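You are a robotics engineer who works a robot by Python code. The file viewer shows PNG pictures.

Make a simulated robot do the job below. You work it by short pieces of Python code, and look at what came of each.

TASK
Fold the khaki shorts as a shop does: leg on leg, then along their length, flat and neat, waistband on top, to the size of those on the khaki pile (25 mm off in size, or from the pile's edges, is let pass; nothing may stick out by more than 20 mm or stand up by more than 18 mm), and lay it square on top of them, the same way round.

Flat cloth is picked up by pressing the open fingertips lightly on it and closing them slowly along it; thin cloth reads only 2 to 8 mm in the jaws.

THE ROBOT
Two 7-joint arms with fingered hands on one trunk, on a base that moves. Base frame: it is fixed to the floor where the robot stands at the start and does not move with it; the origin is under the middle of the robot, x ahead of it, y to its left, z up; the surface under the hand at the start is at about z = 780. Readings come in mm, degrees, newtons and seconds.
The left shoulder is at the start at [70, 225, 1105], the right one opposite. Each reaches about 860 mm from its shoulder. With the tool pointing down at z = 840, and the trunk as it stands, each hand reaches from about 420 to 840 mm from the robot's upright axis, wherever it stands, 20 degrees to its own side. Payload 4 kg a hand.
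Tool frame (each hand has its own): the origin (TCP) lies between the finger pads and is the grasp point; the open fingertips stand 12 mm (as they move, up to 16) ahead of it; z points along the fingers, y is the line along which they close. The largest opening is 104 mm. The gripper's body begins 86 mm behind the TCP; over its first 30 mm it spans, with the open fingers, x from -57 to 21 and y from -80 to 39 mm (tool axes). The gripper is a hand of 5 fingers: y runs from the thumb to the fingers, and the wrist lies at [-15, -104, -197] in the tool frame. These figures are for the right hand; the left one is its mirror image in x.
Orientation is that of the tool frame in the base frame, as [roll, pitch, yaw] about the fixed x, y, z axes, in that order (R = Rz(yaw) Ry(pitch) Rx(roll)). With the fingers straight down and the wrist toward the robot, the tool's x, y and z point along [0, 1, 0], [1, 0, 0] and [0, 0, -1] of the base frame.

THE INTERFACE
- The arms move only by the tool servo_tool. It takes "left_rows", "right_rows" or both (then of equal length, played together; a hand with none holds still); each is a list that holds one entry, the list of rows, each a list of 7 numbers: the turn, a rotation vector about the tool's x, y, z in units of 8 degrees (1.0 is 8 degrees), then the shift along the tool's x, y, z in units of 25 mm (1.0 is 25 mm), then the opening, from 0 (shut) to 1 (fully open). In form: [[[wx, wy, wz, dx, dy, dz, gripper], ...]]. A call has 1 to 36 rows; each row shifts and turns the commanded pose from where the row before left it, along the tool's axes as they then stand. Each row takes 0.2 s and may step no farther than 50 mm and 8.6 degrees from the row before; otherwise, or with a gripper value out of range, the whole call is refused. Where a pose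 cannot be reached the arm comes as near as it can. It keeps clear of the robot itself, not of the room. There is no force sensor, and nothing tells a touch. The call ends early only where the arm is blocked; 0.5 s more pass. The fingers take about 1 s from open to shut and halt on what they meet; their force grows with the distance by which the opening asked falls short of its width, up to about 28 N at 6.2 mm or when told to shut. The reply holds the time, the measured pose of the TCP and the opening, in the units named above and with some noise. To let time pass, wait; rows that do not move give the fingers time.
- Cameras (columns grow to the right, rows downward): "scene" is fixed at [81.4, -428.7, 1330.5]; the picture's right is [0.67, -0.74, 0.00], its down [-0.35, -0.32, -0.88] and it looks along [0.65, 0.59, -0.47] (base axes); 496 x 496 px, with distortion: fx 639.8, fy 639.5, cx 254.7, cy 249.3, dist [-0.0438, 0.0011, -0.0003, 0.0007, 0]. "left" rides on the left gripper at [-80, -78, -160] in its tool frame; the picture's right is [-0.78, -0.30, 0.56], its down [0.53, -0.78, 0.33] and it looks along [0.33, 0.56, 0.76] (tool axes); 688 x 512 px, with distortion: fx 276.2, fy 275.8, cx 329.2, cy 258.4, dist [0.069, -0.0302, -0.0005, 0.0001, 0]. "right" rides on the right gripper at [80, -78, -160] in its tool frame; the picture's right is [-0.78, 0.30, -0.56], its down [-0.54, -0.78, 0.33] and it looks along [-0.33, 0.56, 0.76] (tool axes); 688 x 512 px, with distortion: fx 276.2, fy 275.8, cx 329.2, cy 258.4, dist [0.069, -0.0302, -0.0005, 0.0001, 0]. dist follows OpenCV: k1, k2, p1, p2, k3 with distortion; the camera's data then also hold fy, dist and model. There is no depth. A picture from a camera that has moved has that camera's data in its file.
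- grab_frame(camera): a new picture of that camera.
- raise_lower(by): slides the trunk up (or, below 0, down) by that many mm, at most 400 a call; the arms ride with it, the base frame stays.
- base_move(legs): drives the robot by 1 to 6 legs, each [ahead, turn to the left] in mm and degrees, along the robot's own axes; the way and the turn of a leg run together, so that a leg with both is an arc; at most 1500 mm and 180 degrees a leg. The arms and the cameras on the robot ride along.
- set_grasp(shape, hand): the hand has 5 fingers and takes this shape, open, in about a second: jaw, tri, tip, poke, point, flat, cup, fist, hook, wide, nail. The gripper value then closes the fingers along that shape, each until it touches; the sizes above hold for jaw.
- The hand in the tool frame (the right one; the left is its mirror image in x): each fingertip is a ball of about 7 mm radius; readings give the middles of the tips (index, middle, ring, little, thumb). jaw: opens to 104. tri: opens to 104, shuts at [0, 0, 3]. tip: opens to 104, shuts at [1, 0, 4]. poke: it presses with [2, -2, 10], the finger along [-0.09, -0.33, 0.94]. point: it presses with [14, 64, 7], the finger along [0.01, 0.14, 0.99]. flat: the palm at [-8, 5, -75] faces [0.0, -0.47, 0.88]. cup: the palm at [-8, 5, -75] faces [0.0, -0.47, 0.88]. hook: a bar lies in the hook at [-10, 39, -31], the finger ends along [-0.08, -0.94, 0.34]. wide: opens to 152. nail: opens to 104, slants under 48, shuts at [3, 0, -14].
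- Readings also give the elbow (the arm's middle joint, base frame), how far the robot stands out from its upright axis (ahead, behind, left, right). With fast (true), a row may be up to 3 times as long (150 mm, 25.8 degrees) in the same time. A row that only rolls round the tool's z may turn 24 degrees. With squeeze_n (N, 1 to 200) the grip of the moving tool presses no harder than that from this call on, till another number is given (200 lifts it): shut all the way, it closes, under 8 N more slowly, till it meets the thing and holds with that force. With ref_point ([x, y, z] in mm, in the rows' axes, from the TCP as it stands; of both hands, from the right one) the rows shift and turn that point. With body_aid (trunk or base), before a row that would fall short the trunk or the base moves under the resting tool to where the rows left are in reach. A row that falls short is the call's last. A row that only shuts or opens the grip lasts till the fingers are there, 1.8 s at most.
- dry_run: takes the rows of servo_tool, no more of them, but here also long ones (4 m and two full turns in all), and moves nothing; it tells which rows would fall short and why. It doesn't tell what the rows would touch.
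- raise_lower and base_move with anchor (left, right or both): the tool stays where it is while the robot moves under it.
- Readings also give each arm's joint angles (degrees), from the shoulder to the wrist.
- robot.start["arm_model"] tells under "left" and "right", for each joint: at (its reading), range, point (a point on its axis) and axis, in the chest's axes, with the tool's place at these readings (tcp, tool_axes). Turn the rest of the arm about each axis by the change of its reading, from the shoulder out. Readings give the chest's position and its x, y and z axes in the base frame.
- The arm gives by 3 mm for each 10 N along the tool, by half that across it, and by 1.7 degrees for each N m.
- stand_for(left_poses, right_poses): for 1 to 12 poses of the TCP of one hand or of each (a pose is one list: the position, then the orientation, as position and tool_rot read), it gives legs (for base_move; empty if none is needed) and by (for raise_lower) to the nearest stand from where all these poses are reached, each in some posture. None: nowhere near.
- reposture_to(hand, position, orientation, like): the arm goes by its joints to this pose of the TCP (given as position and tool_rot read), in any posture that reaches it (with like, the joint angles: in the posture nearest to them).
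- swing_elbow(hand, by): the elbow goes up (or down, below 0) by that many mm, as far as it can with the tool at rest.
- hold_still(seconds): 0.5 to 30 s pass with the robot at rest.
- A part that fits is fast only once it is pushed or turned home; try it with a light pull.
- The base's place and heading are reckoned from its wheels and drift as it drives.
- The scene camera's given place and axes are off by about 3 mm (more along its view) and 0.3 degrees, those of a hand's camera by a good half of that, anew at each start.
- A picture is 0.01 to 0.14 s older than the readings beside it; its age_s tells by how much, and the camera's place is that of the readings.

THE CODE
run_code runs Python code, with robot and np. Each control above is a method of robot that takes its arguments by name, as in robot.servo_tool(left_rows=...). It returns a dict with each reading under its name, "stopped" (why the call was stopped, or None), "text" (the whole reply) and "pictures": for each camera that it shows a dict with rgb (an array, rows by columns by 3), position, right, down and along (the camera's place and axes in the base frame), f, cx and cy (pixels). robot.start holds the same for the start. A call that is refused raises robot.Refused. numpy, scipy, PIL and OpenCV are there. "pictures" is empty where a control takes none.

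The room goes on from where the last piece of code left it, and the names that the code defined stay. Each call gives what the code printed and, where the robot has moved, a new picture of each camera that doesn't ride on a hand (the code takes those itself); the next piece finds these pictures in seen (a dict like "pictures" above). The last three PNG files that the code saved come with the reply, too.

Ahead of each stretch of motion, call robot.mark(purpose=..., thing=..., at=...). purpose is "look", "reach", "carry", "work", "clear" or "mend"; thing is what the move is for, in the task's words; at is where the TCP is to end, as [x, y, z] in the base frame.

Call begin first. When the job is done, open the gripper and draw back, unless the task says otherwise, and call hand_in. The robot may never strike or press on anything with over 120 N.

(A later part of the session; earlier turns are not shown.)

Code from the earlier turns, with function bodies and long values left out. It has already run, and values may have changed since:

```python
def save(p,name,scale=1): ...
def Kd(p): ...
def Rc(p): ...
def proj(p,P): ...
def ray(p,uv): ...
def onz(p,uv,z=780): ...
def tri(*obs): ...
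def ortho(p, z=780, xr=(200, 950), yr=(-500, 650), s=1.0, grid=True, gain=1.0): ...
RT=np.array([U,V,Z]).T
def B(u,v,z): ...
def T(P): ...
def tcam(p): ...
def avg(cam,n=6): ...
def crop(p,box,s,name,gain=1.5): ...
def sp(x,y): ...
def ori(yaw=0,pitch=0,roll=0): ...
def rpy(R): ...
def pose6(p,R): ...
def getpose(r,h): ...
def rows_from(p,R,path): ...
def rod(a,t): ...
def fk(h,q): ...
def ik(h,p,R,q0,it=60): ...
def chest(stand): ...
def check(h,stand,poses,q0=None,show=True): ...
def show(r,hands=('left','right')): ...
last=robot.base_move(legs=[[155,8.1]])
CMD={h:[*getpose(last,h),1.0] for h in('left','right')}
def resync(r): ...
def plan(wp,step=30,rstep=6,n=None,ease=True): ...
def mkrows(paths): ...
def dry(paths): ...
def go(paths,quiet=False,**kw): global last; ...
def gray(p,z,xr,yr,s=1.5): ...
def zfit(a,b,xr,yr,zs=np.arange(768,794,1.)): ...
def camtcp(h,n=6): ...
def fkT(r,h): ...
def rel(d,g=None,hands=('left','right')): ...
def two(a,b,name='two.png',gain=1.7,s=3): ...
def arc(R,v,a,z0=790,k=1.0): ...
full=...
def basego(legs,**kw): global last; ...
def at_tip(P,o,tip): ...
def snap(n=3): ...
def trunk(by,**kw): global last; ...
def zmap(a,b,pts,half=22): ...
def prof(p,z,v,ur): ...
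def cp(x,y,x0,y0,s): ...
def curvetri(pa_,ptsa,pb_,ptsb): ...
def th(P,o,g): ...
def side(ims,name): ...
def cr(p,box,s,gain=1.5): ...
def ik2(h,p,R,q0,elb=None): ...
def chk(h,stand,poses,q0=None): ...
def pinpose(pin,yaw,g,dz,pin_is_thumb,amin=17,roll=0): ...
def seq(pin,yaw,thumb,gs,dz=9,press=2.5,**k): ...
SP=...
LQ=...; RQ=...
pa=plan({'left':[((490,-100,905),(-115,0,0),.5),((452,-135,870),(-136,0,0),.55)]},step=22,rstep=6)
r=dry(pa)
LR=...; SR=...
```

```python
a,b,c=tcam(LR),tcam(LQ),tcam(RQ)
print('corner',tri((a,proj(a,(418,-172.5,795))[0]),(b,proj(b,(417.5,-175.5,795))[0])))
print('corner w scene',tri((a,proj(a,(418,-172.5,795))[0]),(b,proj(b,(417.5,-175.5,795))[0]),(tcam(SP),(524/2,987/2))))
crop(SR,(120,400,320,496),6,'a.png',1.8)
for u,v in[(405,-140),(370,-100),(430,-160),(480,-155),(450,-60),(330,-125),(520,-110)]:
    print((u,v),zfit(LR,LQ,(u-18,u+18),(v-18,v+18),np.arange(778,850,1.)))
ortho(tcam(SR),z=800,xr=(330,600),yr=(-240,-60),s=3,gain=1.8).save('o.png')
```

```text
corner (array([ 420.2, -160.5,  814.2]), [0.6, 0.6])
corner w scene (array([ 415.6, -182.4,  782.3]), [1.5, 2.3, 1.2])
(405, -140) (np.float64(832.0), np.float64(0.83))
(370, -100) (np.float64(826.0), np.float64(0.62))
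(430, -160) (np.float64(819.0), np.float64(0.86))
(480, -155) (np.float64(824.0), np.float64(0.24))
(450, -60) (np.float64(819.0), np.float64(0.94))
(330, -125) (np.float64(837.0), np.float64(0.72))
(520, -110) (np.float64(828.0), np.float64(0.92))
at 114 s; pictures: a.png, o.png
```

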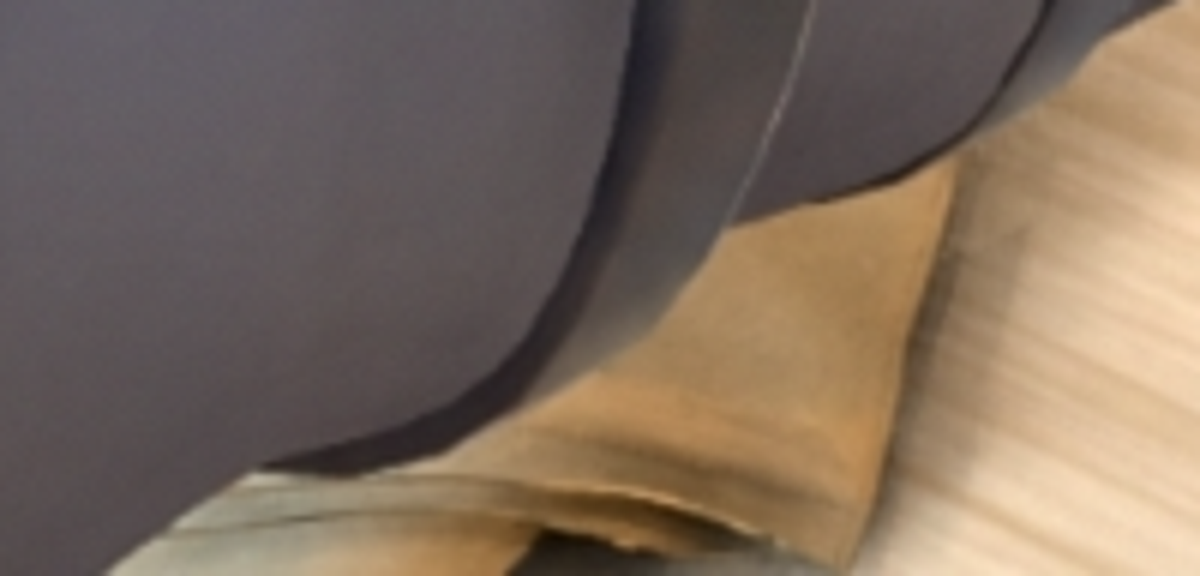

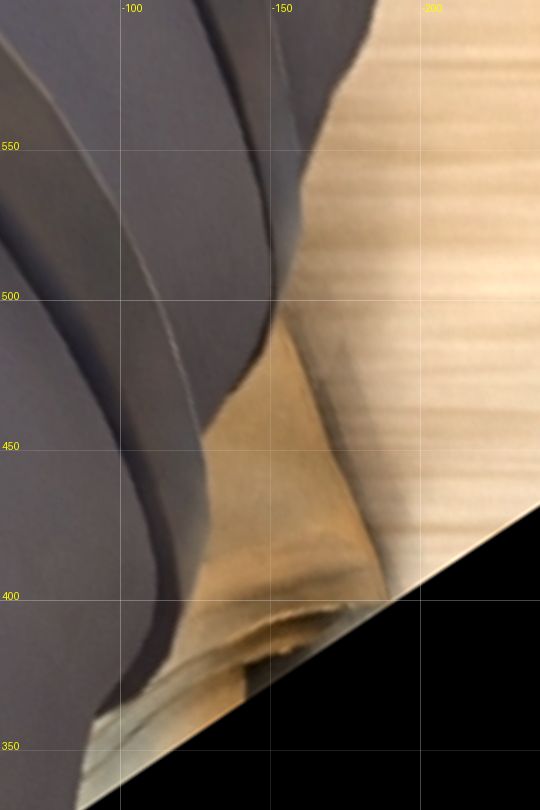

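```python
s=tcam(SR)
Lh=[proj(a,(u,v,795))[0] for u,v in[(418,-172.5),(408,-160),(398,-152),(388,-145),(378,-139),(368,-128),(360,-112),(350,-92)]]
Sh=[cp(x,y,120,400,6) for x,y in[(850,572),(780,545),(700,512),(620,492),(520,482),(400,476),(260,475)]]
curvetri(s,Sh,a,Lh)
print('lower layer');curvetri(s,[cp(x,y,120,400,6) for x,y in[(690,556),(620,545),(540,525),(450,513),(300,510)]],a,Lh)
print('inseam on table',onz(s,[cp(x,y,120,400,6) for x,y in[(850,572),(890,440),(910,330),(950,170)]],783).round())
print('bulge foot',onz(s,[cp(508,575,120,400,6)],790).round())
```

```text
(array([ 414.4, -181. ,  779.3]), [0.0, 0.0])
(array([ 408.9, -169.8,  784.4]), [0.1, 0.1])
(array([ 401.9, -157.5,  791.7]), [0.1, 0.1])
(array([ 393.3, -146.5,  798. ]), [0.1, 0.1])
(array([ 380.9, -134.3,  804.4]), [0.0, 0.0])
(array([ 369.2, -117.3,  806.2]), [0.1, 0.1])
(array([357.1, -95.5, 804.1]), [0.1, 0.1])
lower layer
(array([ 397.3, -158.5,  785.5]), [0.0, 0.0])
(array([ 389.3, -149.3,  790.2]), [0.1, 0.1])
(array([ 380.3, -138.8,  797.2]), [0.0, 0.0])
(array([ 371.1, -126.4,  800.9]), [0.0, 0.0])
(array([ 358.2, -103.3,  799.3]), [0.0, 0.0])
inseam on table [[ 412. -183.  783.]
 [ 441. -172.  783.]
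 [ 466. -161.  783.]
 [ 506. -145.  783.]]
bulge foot [[ 373. -137.  790.]]
at 114 s; pictures: none, as the robot has not moved
```

```python
o=(-174,-3,0)
pa=plan({'left':[((432,-160,830),o,.62),((428,-163,803),o,None),((428,-163,792),o,None)]},step=14,rstep=6)
p,R,g=pa['left'][-1]
cl=[(p+RT@np.array([-4*k,-k,-2.5*min(1,2*k)]),R,.62*(1-k)) for k in np.linspace(.08,1,11)];cl.append(cl[-1])
r=dry({'left':pa['left']+cl})
if 'fall short' not in r['text']:
    robot.mark(purpose='mend',thing='loose inner corner of the lower leg of the khaki shorts',at=[float(x) for x in p])
    go(pa)
    LS,RS,SS=snap();crop(LS,(240,170,520,450),4,'a.png',1.6);crop(SS,(120,400,320,496),6,'b.png',1.8)
```

```text
every row is in reach
t 116.0 stopped None base [23.8, -25.7, -12.8] chest [  21.1  -28.5 1217.1] out [580.0, 270.0, 375.0, 308.0]
left T [ 426.5 -159.8  793.6] rot [-177.1, 0.0, -75.7] w 63.3 elbow [ 466.  130. 1075.] q [64, 18, -91, 77, 102, -79, -99]
   tips [[-5.4, 38.2, 4.0], [10.8, 38.3, 3.5], [28.0, 39.4, 0.1], [43.1, 40.4, -12.1], [0.6, -40.1, 2.8]]
   left meas-cmd [-1.5  3.2  1.6] [-0.   0.1 -0.1]
at 116 s; pictures: scene, a.png, b.png
```

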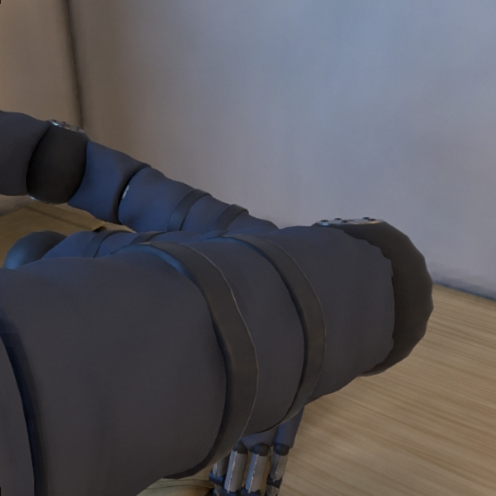

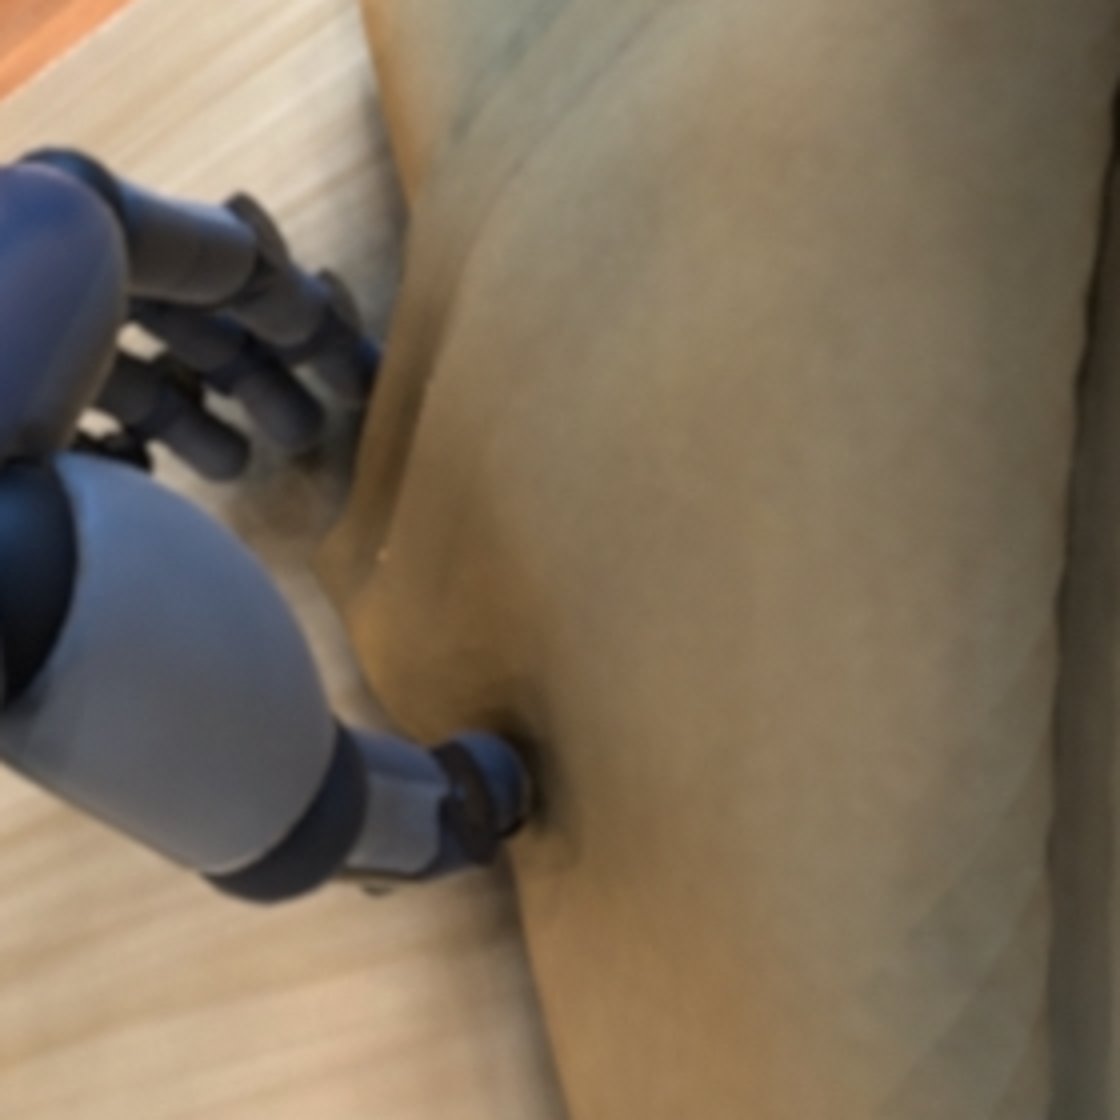

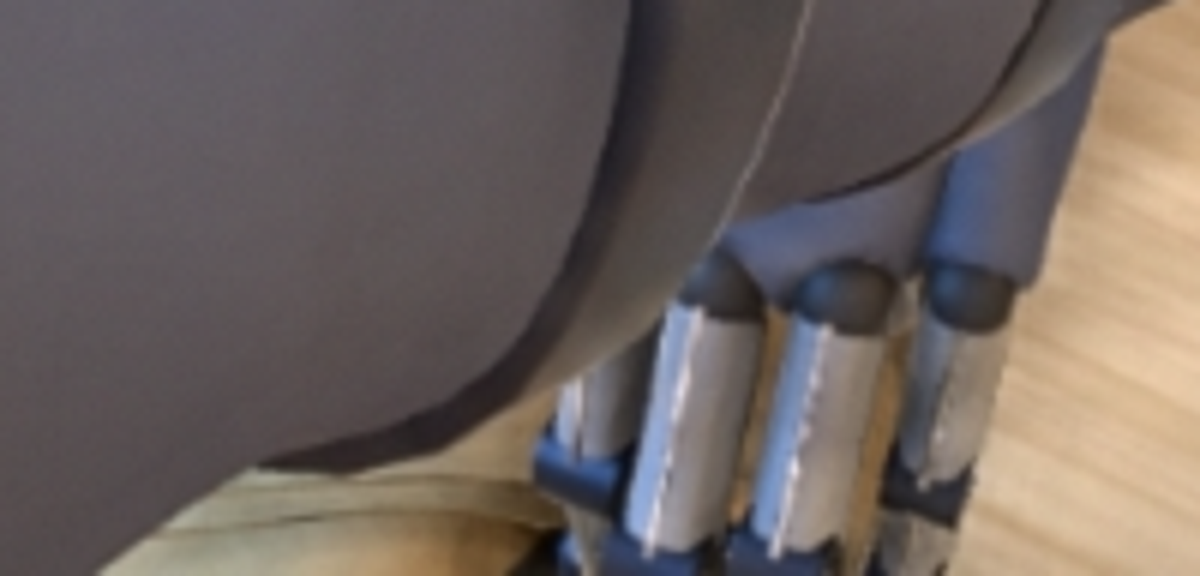

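```python
p,R,g=CMD['left']
cl=[(p+RT@np.array([6*k,-1*k,-2*min(1,2*k)]),R,.62*(1-k)) for k in np.linspace(.08,1,11)];cl.append(cl[-1])
go({'left':cl},squeeze_n=15)
LS,RS,SS=snap();crop(LS,(240,170,520,450),4,'a.png',1.6)
if last['left_grip_width']>2:
    go(plan({'left':[((435,-160,815),None,None),((448,-135,862),(-174,0,12),None)]},step=16))
    LT,RT_,ST=snap();crop(LT,(200,120,688,512),2,'b.png',1.5);full(LT,RT_)
```

```text
t 120.4 stopped None base [23.8, -25.7, -12.8] chest [  21.2  -29.2 1217.3] out [586.0, 270.0, 372.0, 308.0]
left T [ 431.8 -162.1  792.5] rot [-177.1, 0.0, -75.7] w 13.7 elbow [ 466.  123. 1078.] q [64, 18, -90, 75, 102, -80, -100]
   tips [[-5.3, 12.2, 3.3], [11.0, 14.5, 2.8], [28.7, 10.1, 0.8], [42.5, 12.3, -12.3], [-0.9, -3.8, -0.2]]
   left meas-cmd [-2.2  1.9  2.5] [-0.   0.1 -0.1]
t 122.3 stopped None base [23.8, -25.7, -12.8] chest [  19.3  -28.7 1216.4] out [580.0, 270.0, 450.0, 308.0]
left T [ 446.9 -131.7  861.3] rot [-179.8, -11.7, -75.8] w 12.4 elbow [ 474.  205. 1099.] q [65, 31, -83, 89, 108, -79, -105]
   tips [[-6.0, 12.2, 2.9], [11.1, 13.6, 2.2], [28.1, 9.3, 0.3], [42.5, 12.3, -12.3], [-1.9, -5.0, 0.4]]
   left meas-cmd [-1.1  3.3 -0.7] [ 0.3 -0.2 -0.2]
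at 122 s; pictures: scene, a.png, b.png, full.png
```

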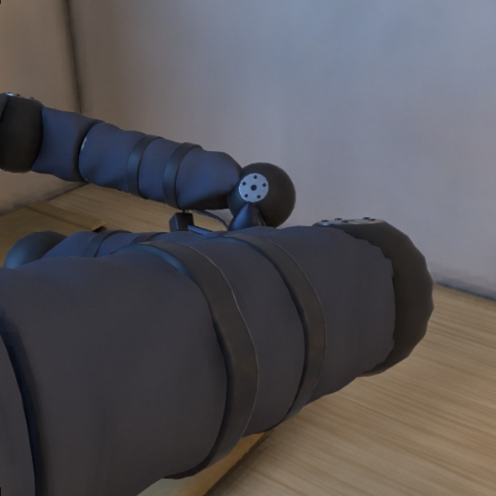

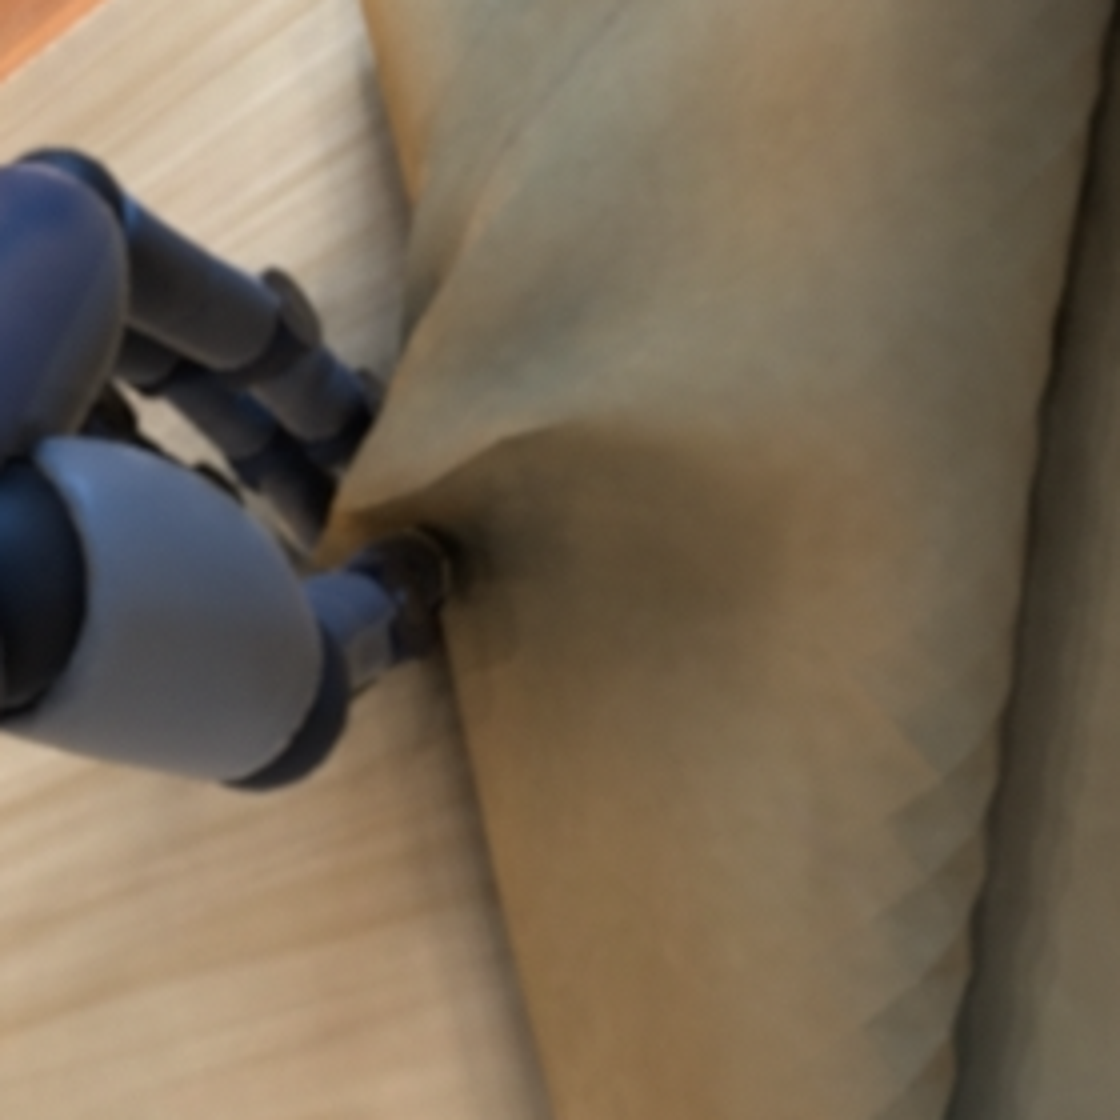

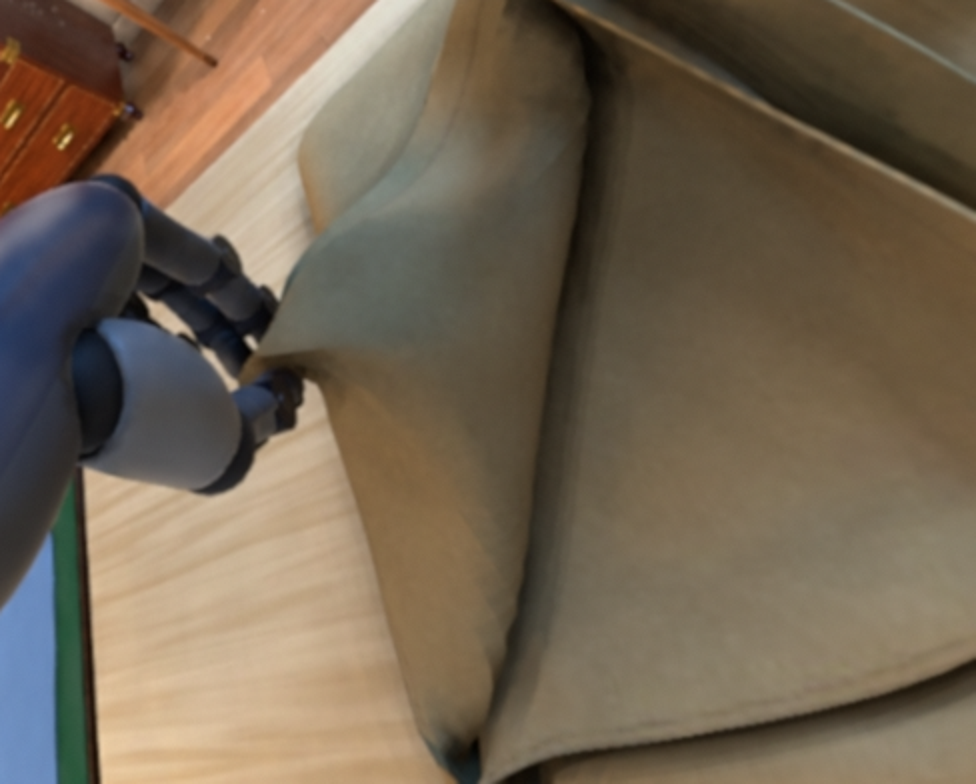

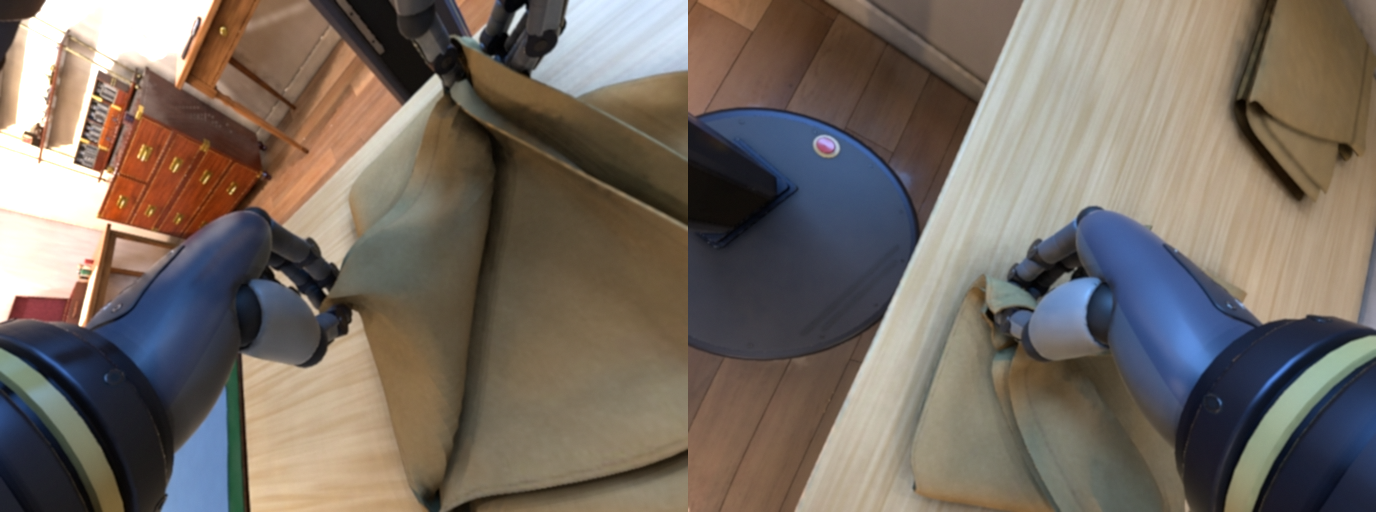

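```python
pa=plan({'left':[((468,-98,895),(-172,0,20),None),((498,-50,910),(-170,0,30),None),((526,2,872),(-168,0,40),None),((541,32,835),(-166,0,46),None),((546,48,822),(-165,0,48),None)]},step=18,rstep=5)
r=dry(pa)
if 'fall short' not in r['text']:
    robot.mark(purpose='mend',thing='lay the lower leg of the khaki shorts onto the other',at=[float(x) for x in pa['left'][-1][0]])
    go(pa)
    LU,RU,SU=snap();full(LU,RU);save(LU,'L.png',1.8)
```

```text
every row is in reach
t 126.4 stopped None base [23.8, -25.7, -12.8] chest [  19.2  -28.6 1216.2] out [510.0, 270.0, 576.0, 308.0]
left T [544.3  49.9 820.4] rot [179.8, -48.1, -66.5] w 7.5 elbow [ 377.  377. 1089.] q [40, 62, -65, 81, 133, -71, -167]
   tips [[-6.1, 14.5, 5.2], [10.8, 10.2, 3.4], [27.9, 8.2, -0.3], [42.2, 10.0, -11.5], [-3.0, -2.8, 1.0]]
   left meas-cmd [-1.7  1.9 -1.6] [-0.1  0.1 -0. ]
at 127 s; pictures: scene, full.png, L.png
```

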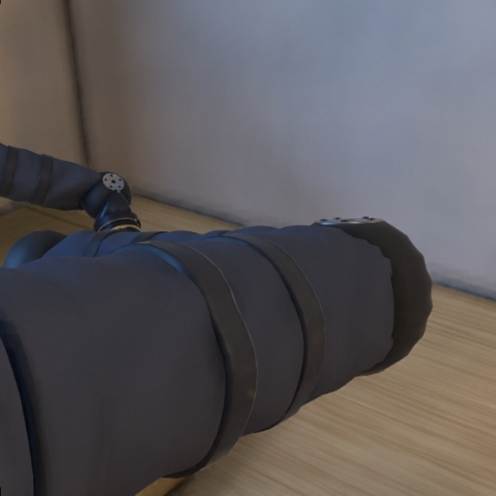

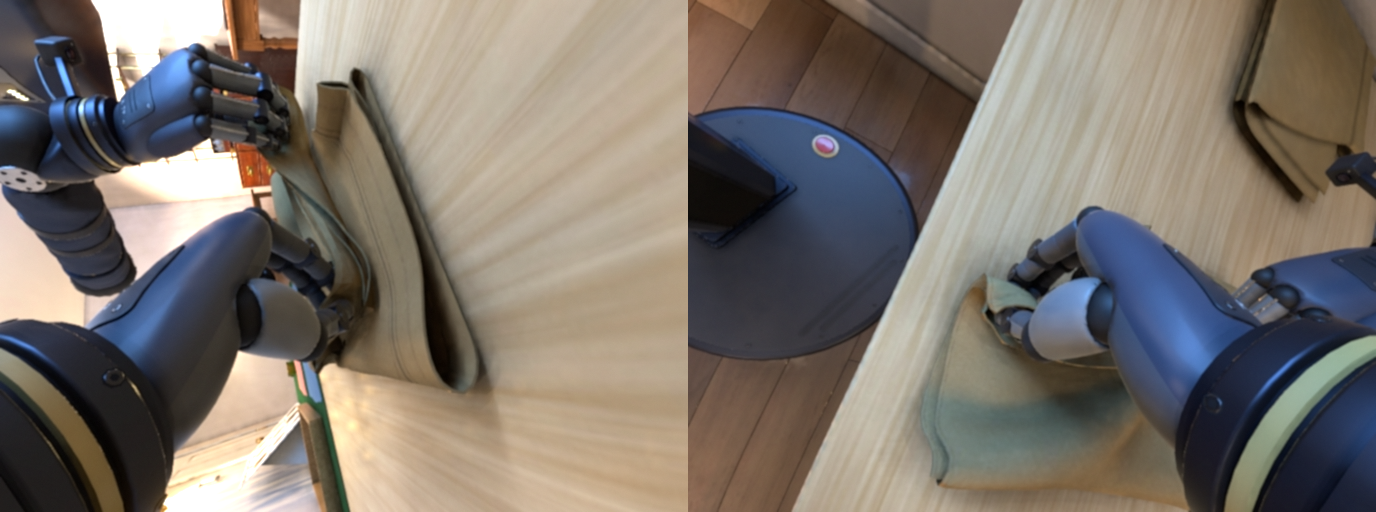

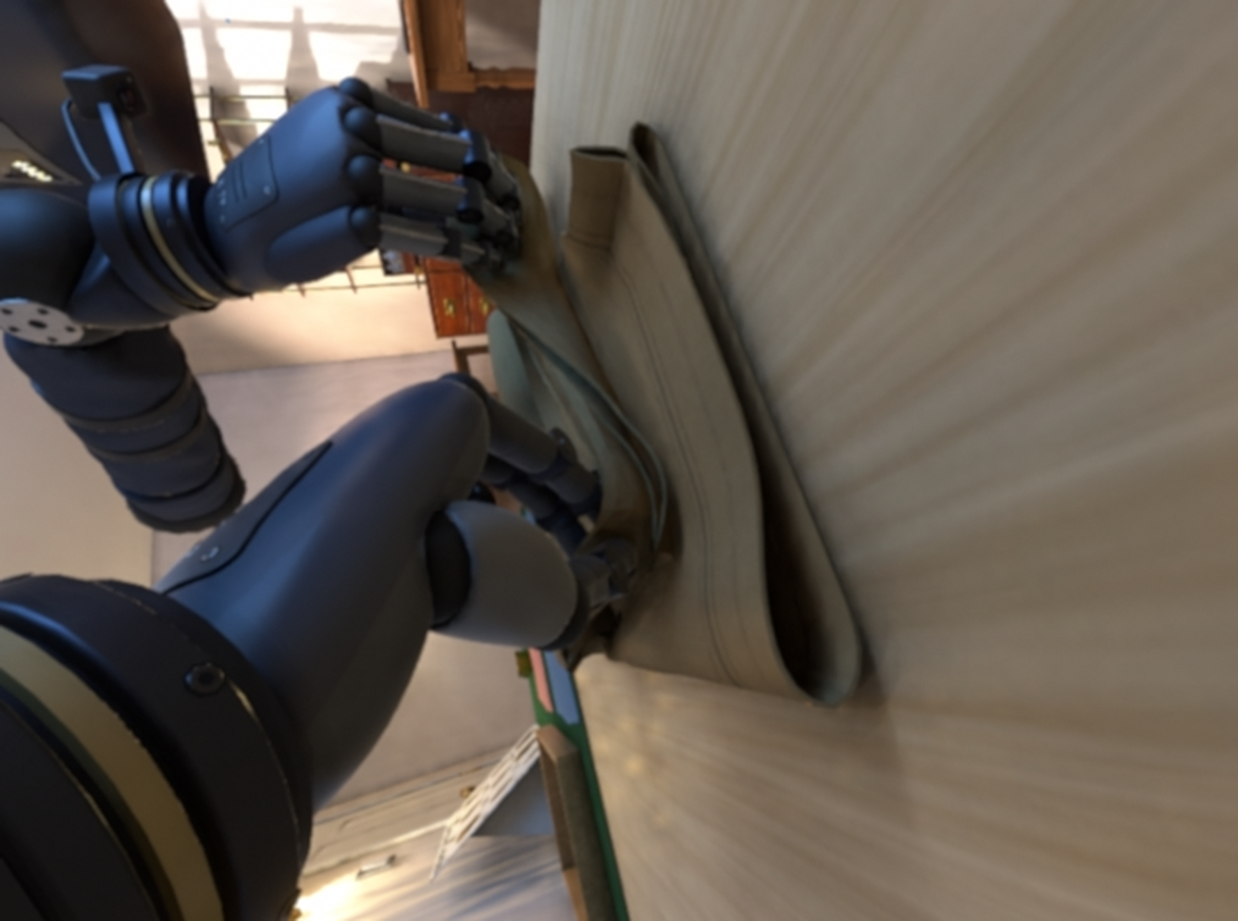

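```python
kw4=dict(xr=(240,620),yr=(-200,100),gain=1.3,s=2.4,z=795)
side([ortho(tcam(RU),**kw4),ortho(tcam(RQ),**kw4)],'o.png');print(T(RU['position']),T(LU['position']))
crop(RU,(200,250,520,512),4,'a.png',1.3)
im=cr(LU,(230,50,500,420),3,1.5).rotate(-90,expand=True);im.save('b.png')
```

```text
[237.90890926  19.55532907 998.6       ] [574.28715155 234.52227047 867.2       ]
at 127 s; pictures: o.png, a.png, b.png
```

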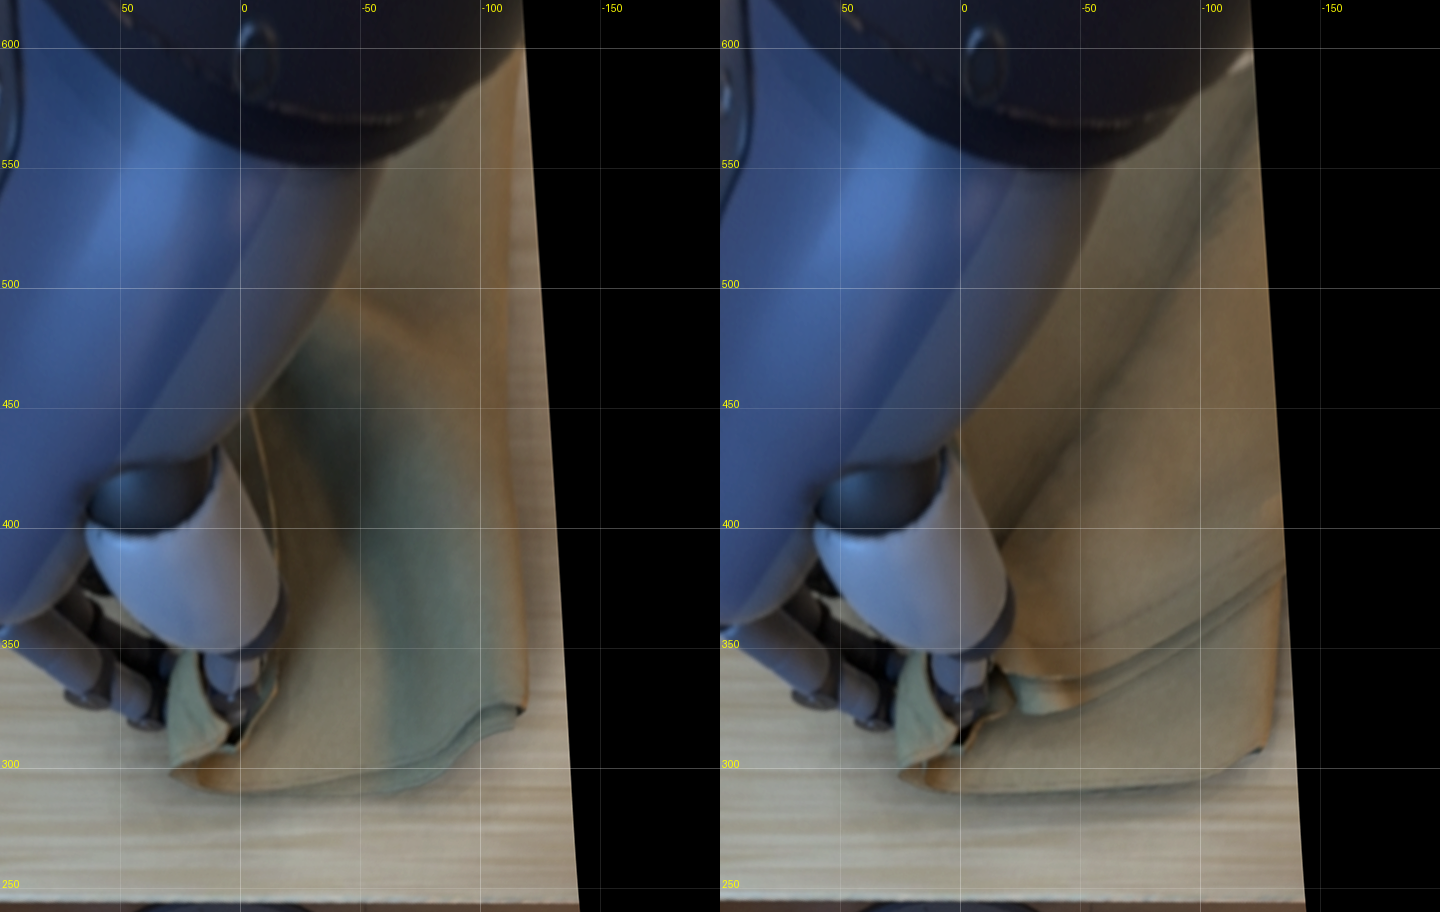

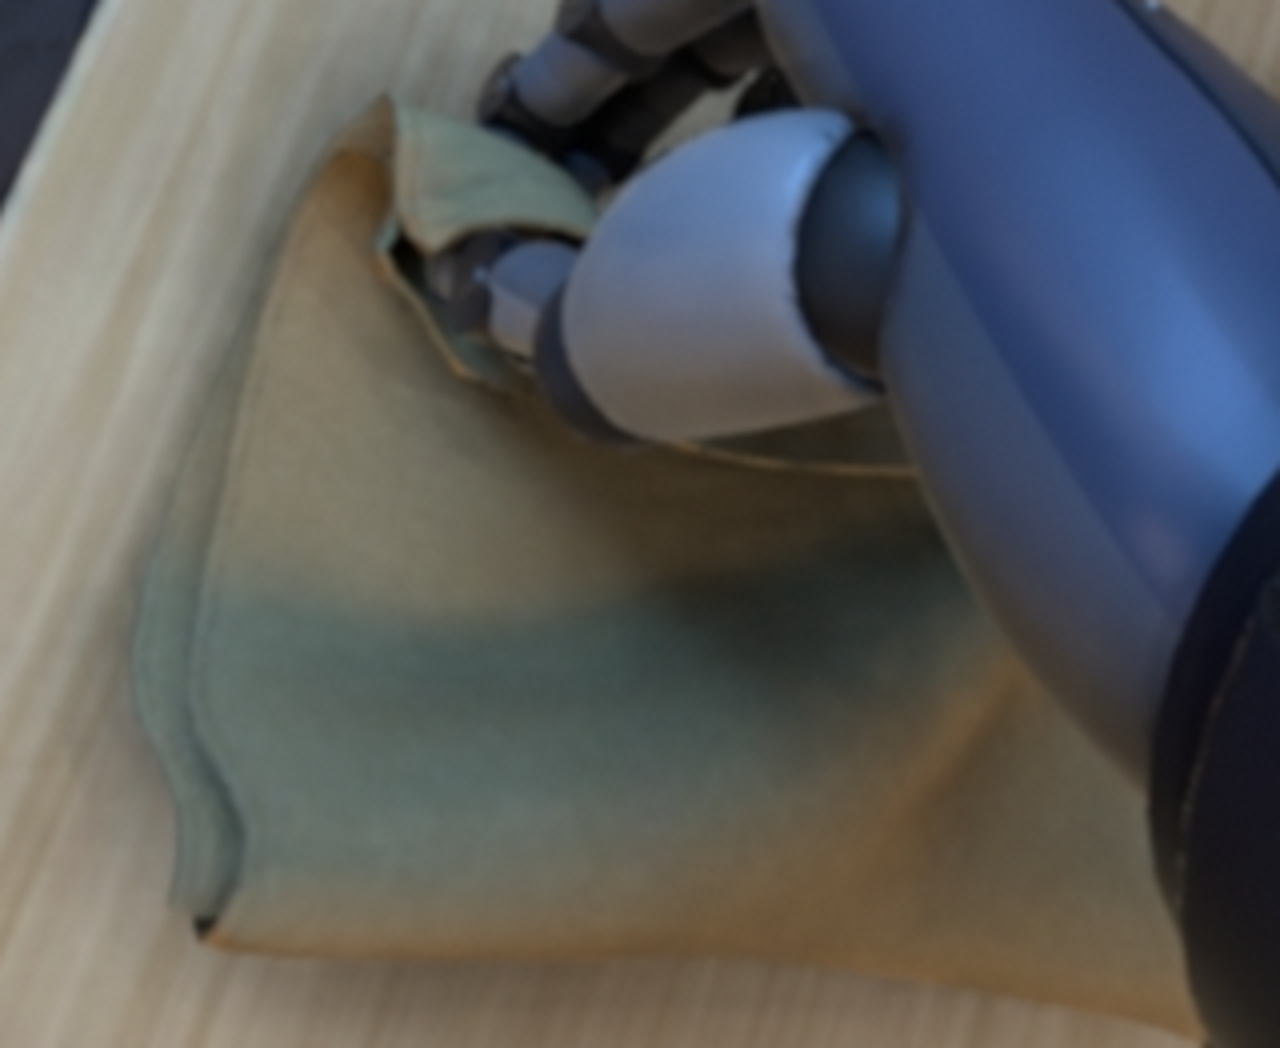

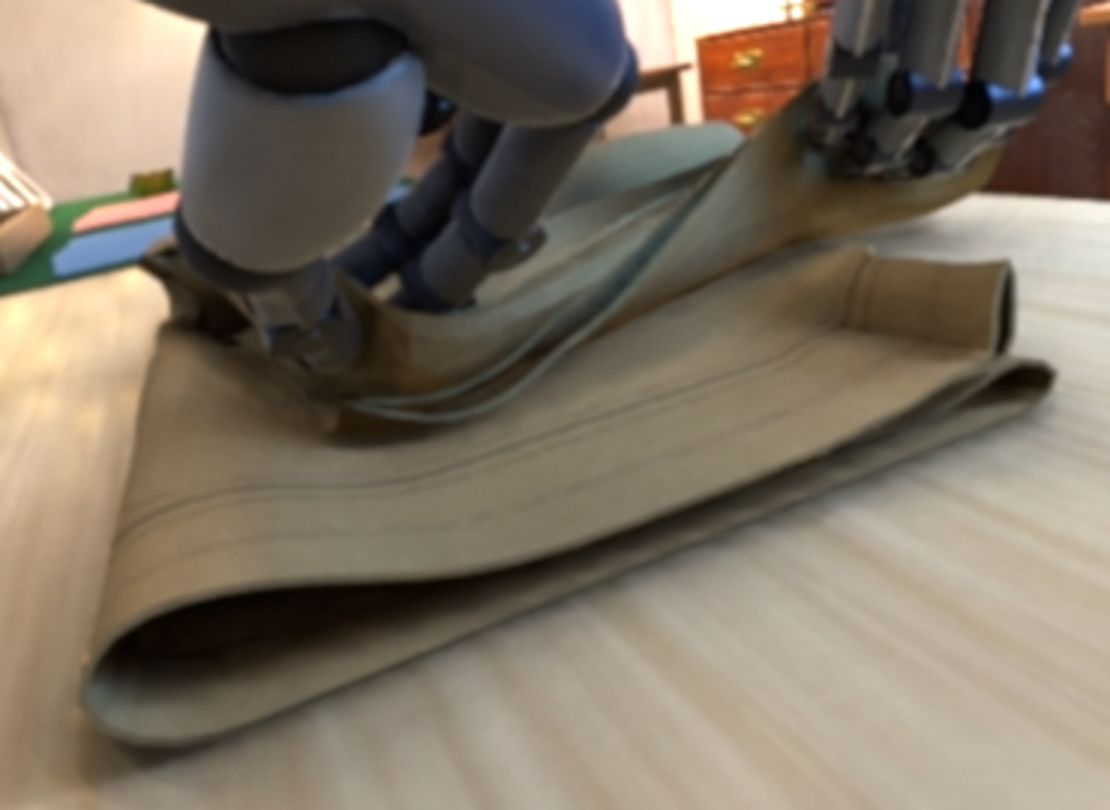

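```python
a=tcam(LU)
print('waist centre bottom',onz(a,[(833/1.8,705/1.8),(858/1.8,660/1.8)],782).round(),'lower band end',onz(a,[(640/1.8,125/1.8)],785).round(),'bottom edge',onz(a,[(800/1.8,510/1.8),(740/1.8,360/1.8)],781).round())
r_=tcam(RU)
for z in (795,805,815,825): print(z,onz(r_,[cp(x,y,200,250,4) for x,y in[(205,935),(500,955),(750,965),(1000,1005),(1190,1035)]],z)[:,:2].round().tolist())
crop(SU,(100,420,260,496),7,'a.png',1.8)
print(onz(tcam(SU),[(186,479),(168,495)],790).round())
```

```text
waist centre bottom [[604.  97. 782.]
 [593. 115. 782.]] lower band end [[412. 122. 785.]] bottom edge [[554. 116. 781.]
 [507. 118. 781.]]
795 [[325.0, -118.0], [385.0, -116.0], [446.0, -113.0], [523.0, -114.0], [594.0, -116.0]]
805 [[320.0, -111.0], [377.0, -110.0], [435.0, -106.0], [509.0, -108.0], [577.0, -110.0]]
815 [[316.0, -105.0], [370.0, -103.0], [425.0, -100.0], [495.0, -101.0], [559.0, -103.0]]
825 [[312.0, -98.0], [363.0, -96.0], [415.0, -93.0], [481.0, -95.0], [542.0, -96.0]]
[[ 380. -107.  790.]
 [ 353. -105.  790.]]
at 127 s; pictures: a.png
```

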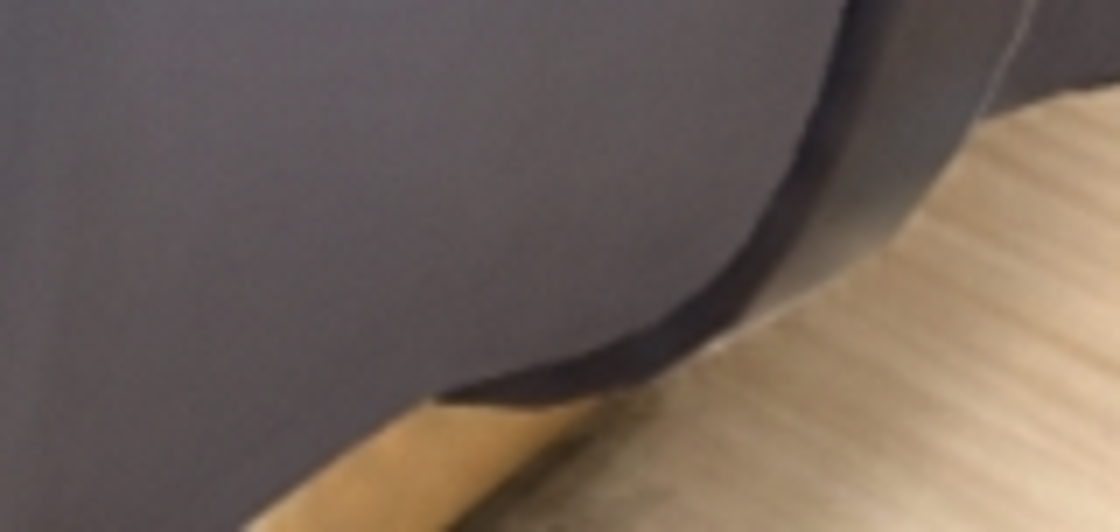

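```python
go(plan({'left':[((547,16,816),(-168,0,44),None)],'right':[((317,0,818),None,None)]},step=8))
LV,RV,SV=snap();full(LV,RV)
side([ortho(tcam(RV),**kw4),ortho(tcam(RU),**kw4)],'o.png')
cr(LV,(230,50,500,420),3,1.5).rotate(-90,expand=True).save('b.png')
```

```text
t 128.2 stopped None base [23.8, -25.7, -12.8] chest [  21.6  -28.2 1216.3] out [537.0, 270.0, 560.0, 308.0]
left T [544.9  18.2 816.2] rot [180.0, -43.9, -69.7] w 6.5 elbow [ 400.  347. 1079.] q [45, 56, -68, 80, 127, -72, -160]
   tips [[-6.1, 14.5, 5.2], [10.8, 10.2, 3.4], [27.3, 6.1, -0.5], [41.8, 8.2, -11.4], [-4.6, -2.6, 0.9]]
right T [ 3.160e+02 -2.000e-01  8.182e+02] rot [-155.9, 0.1, 178.6] w 5.0 elbow [ 304. -325. 1088.] q [68, -6, -104, 100, 64, -70, 9]
   tips [[5.1, 12.3, 3.7], [-10.0, 11.0, 3.8], [-28.3, 6.9, 0.4], [-43.2, 7.1, -11.5], [0.0, -6.5, 2.1]]
   left meas-cmd [-2.1  2.2  0.2] [ 0.1  0.  -0.1]
   right meas-cmd [-1.  -0.2  0.2] [-0.1 -0.1  0.2]
at 128 s; pictures: scene, full.png, o.png, b.png
```

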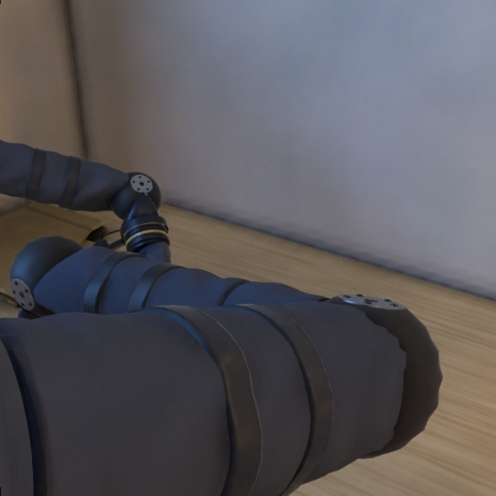

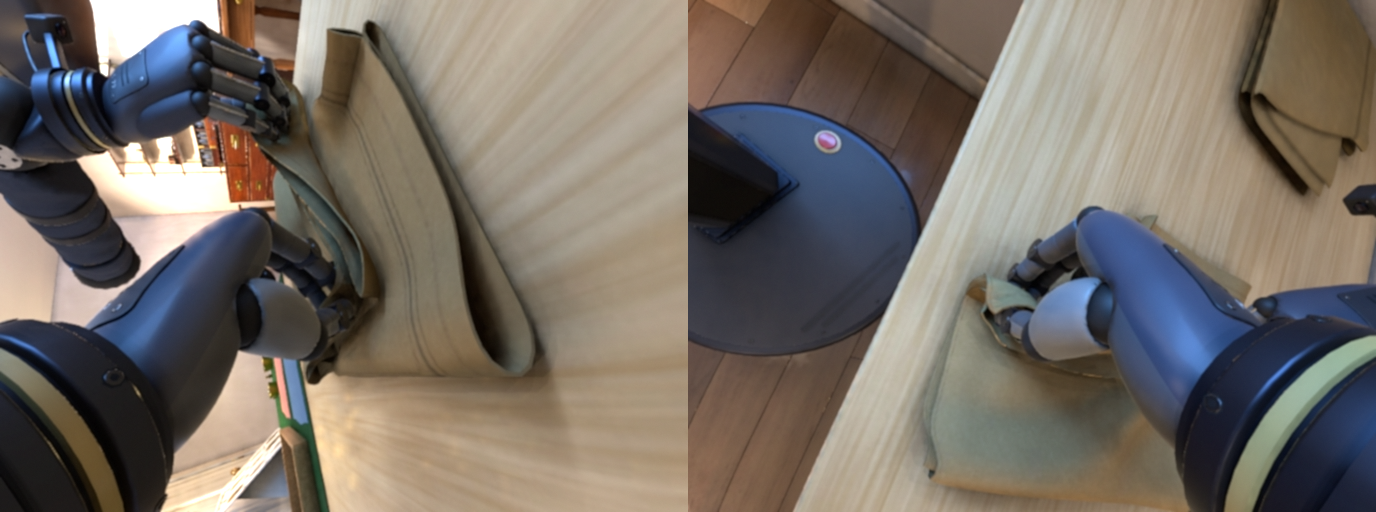

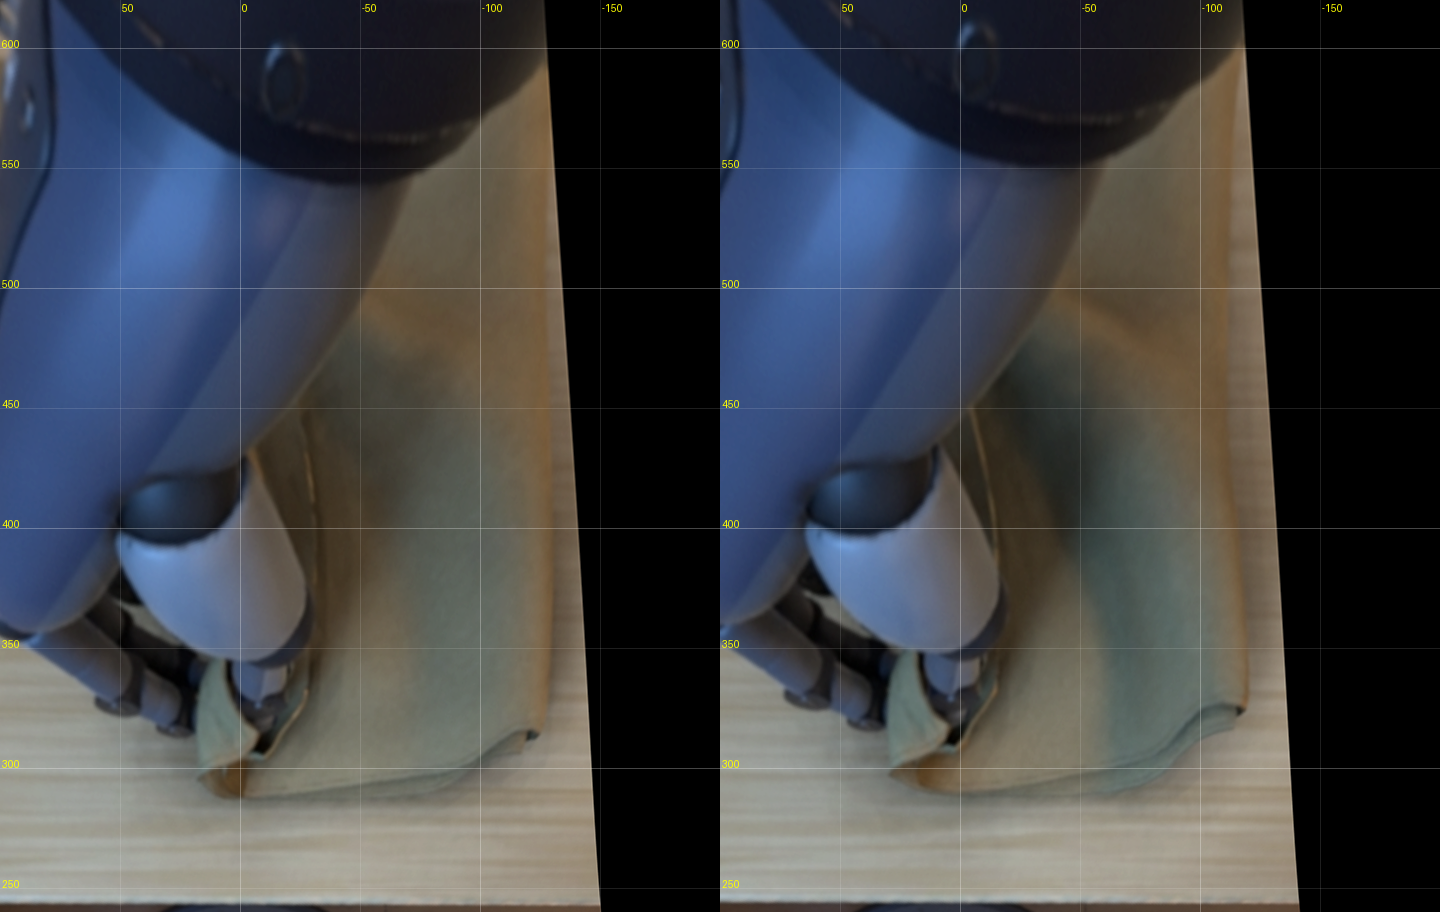

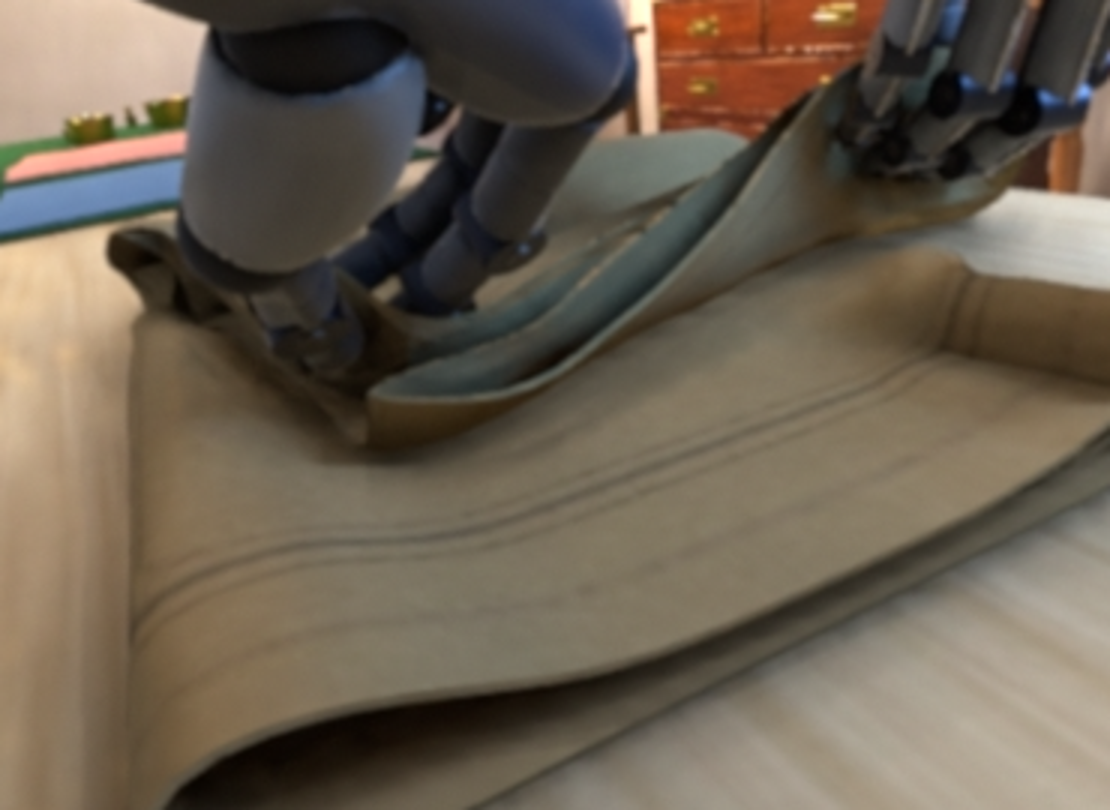

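```python
go(plan({'left':[((547,6,814),None,None)],'right':[((317,-12,816),None,None)]},step=6),quiet=True)
def thp(P,o,g): return (at_tip(P,o,(0,-(g*52+7),3)),o,g)
pa=plan({'left':[((546,10,818),(-166,0,40),.3),((544,35,826),(-160,0,32),.5),((540,70,845),(-145,0,20),.5),((530,60,900),(-115,0,5),.5),((520,40,930),(-92,0,0),.5)],
         'right':[((317,-10,822),(80,-12,0),.35),thp((316,-32,806),(80,8,0),.55),thp((316,15,801),(80,16,0),.55),thp((316,65,803),(80,16,0),.55),((305,75,890),(70,5,0),.55)]},step=16,rstep=5)
print(len(pa['left']))
for i in range(0,len(pa['left']),3):
    print(i,[ (T(pa[h][i][0]).round().tolist(),T(pa[h][i][0]+pa[h][i][1]@np.array([-80 if h=='left' else 80,-78,-160.])).round().tolist()) for h in pa])
r=dry(pa)
```

```text
left meas-cmd [-1.4  1.1 -0.3] [0.2 0.  0. ]
   right meas-cmd [-0.5  0.3 -0.1] [ 0.1 -0.   0.2]
27
0 [([547.0, 6.0, 815.0], [587.0, 187.0, 877.0]), ([317.0, -12.0, 818.0], [236.0, -12.0, 995.0])]
3 [([546.0, 10.0, 818.0], [582.0, 188.0, 890.0]), ([317.0, -10.0, 822.0], [231.0, -39.0, 994.0])]
6 [([545.0, 23.0, 822.0], [571.0, 197.0, 907.0]), ([320.0, -4.0, 817.0], [228.0, -68.0, 976.0])]
9 [([543.0, 47.0, 830.0], [554.0, 213.0, 933.0]), ([322.0, 13.0, 814.0], [225.0, -77.0, 957.0])]
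12 [([540.0, 70.0, 846.0], [527.0, 220.0, 970.0]), ([322.0, 50.0, 814.0], [222.0, -53.0, 946.0])]
15 [([535.0, 67.0, 870.0], [502.0, 203.0, 1006.0]), ([323.0, 79.0, 814.0], [224.0, -25.0, 946.0])]
18 [([531.0, 62.0, 894.0], [483.0, 178.0, 1043.0]), ([323.0, 97.0, 815.0], [223.0, -7.0, 948.0])]
21 [([527.0, 55.0, 912.0], [465.0, 156.0, 1066.0]), ([318.0, 95.0, 829.0], [215.0, 7.0, 969.0])]
24 [([522.0, 46.0, 924.0], [450.0, 134.0, 1082.0]), ([310.0, 84.0, 866.0], [204.0, 15.0, 1015.0])]
every row is in reach
at 130 s; pictures: scene
```

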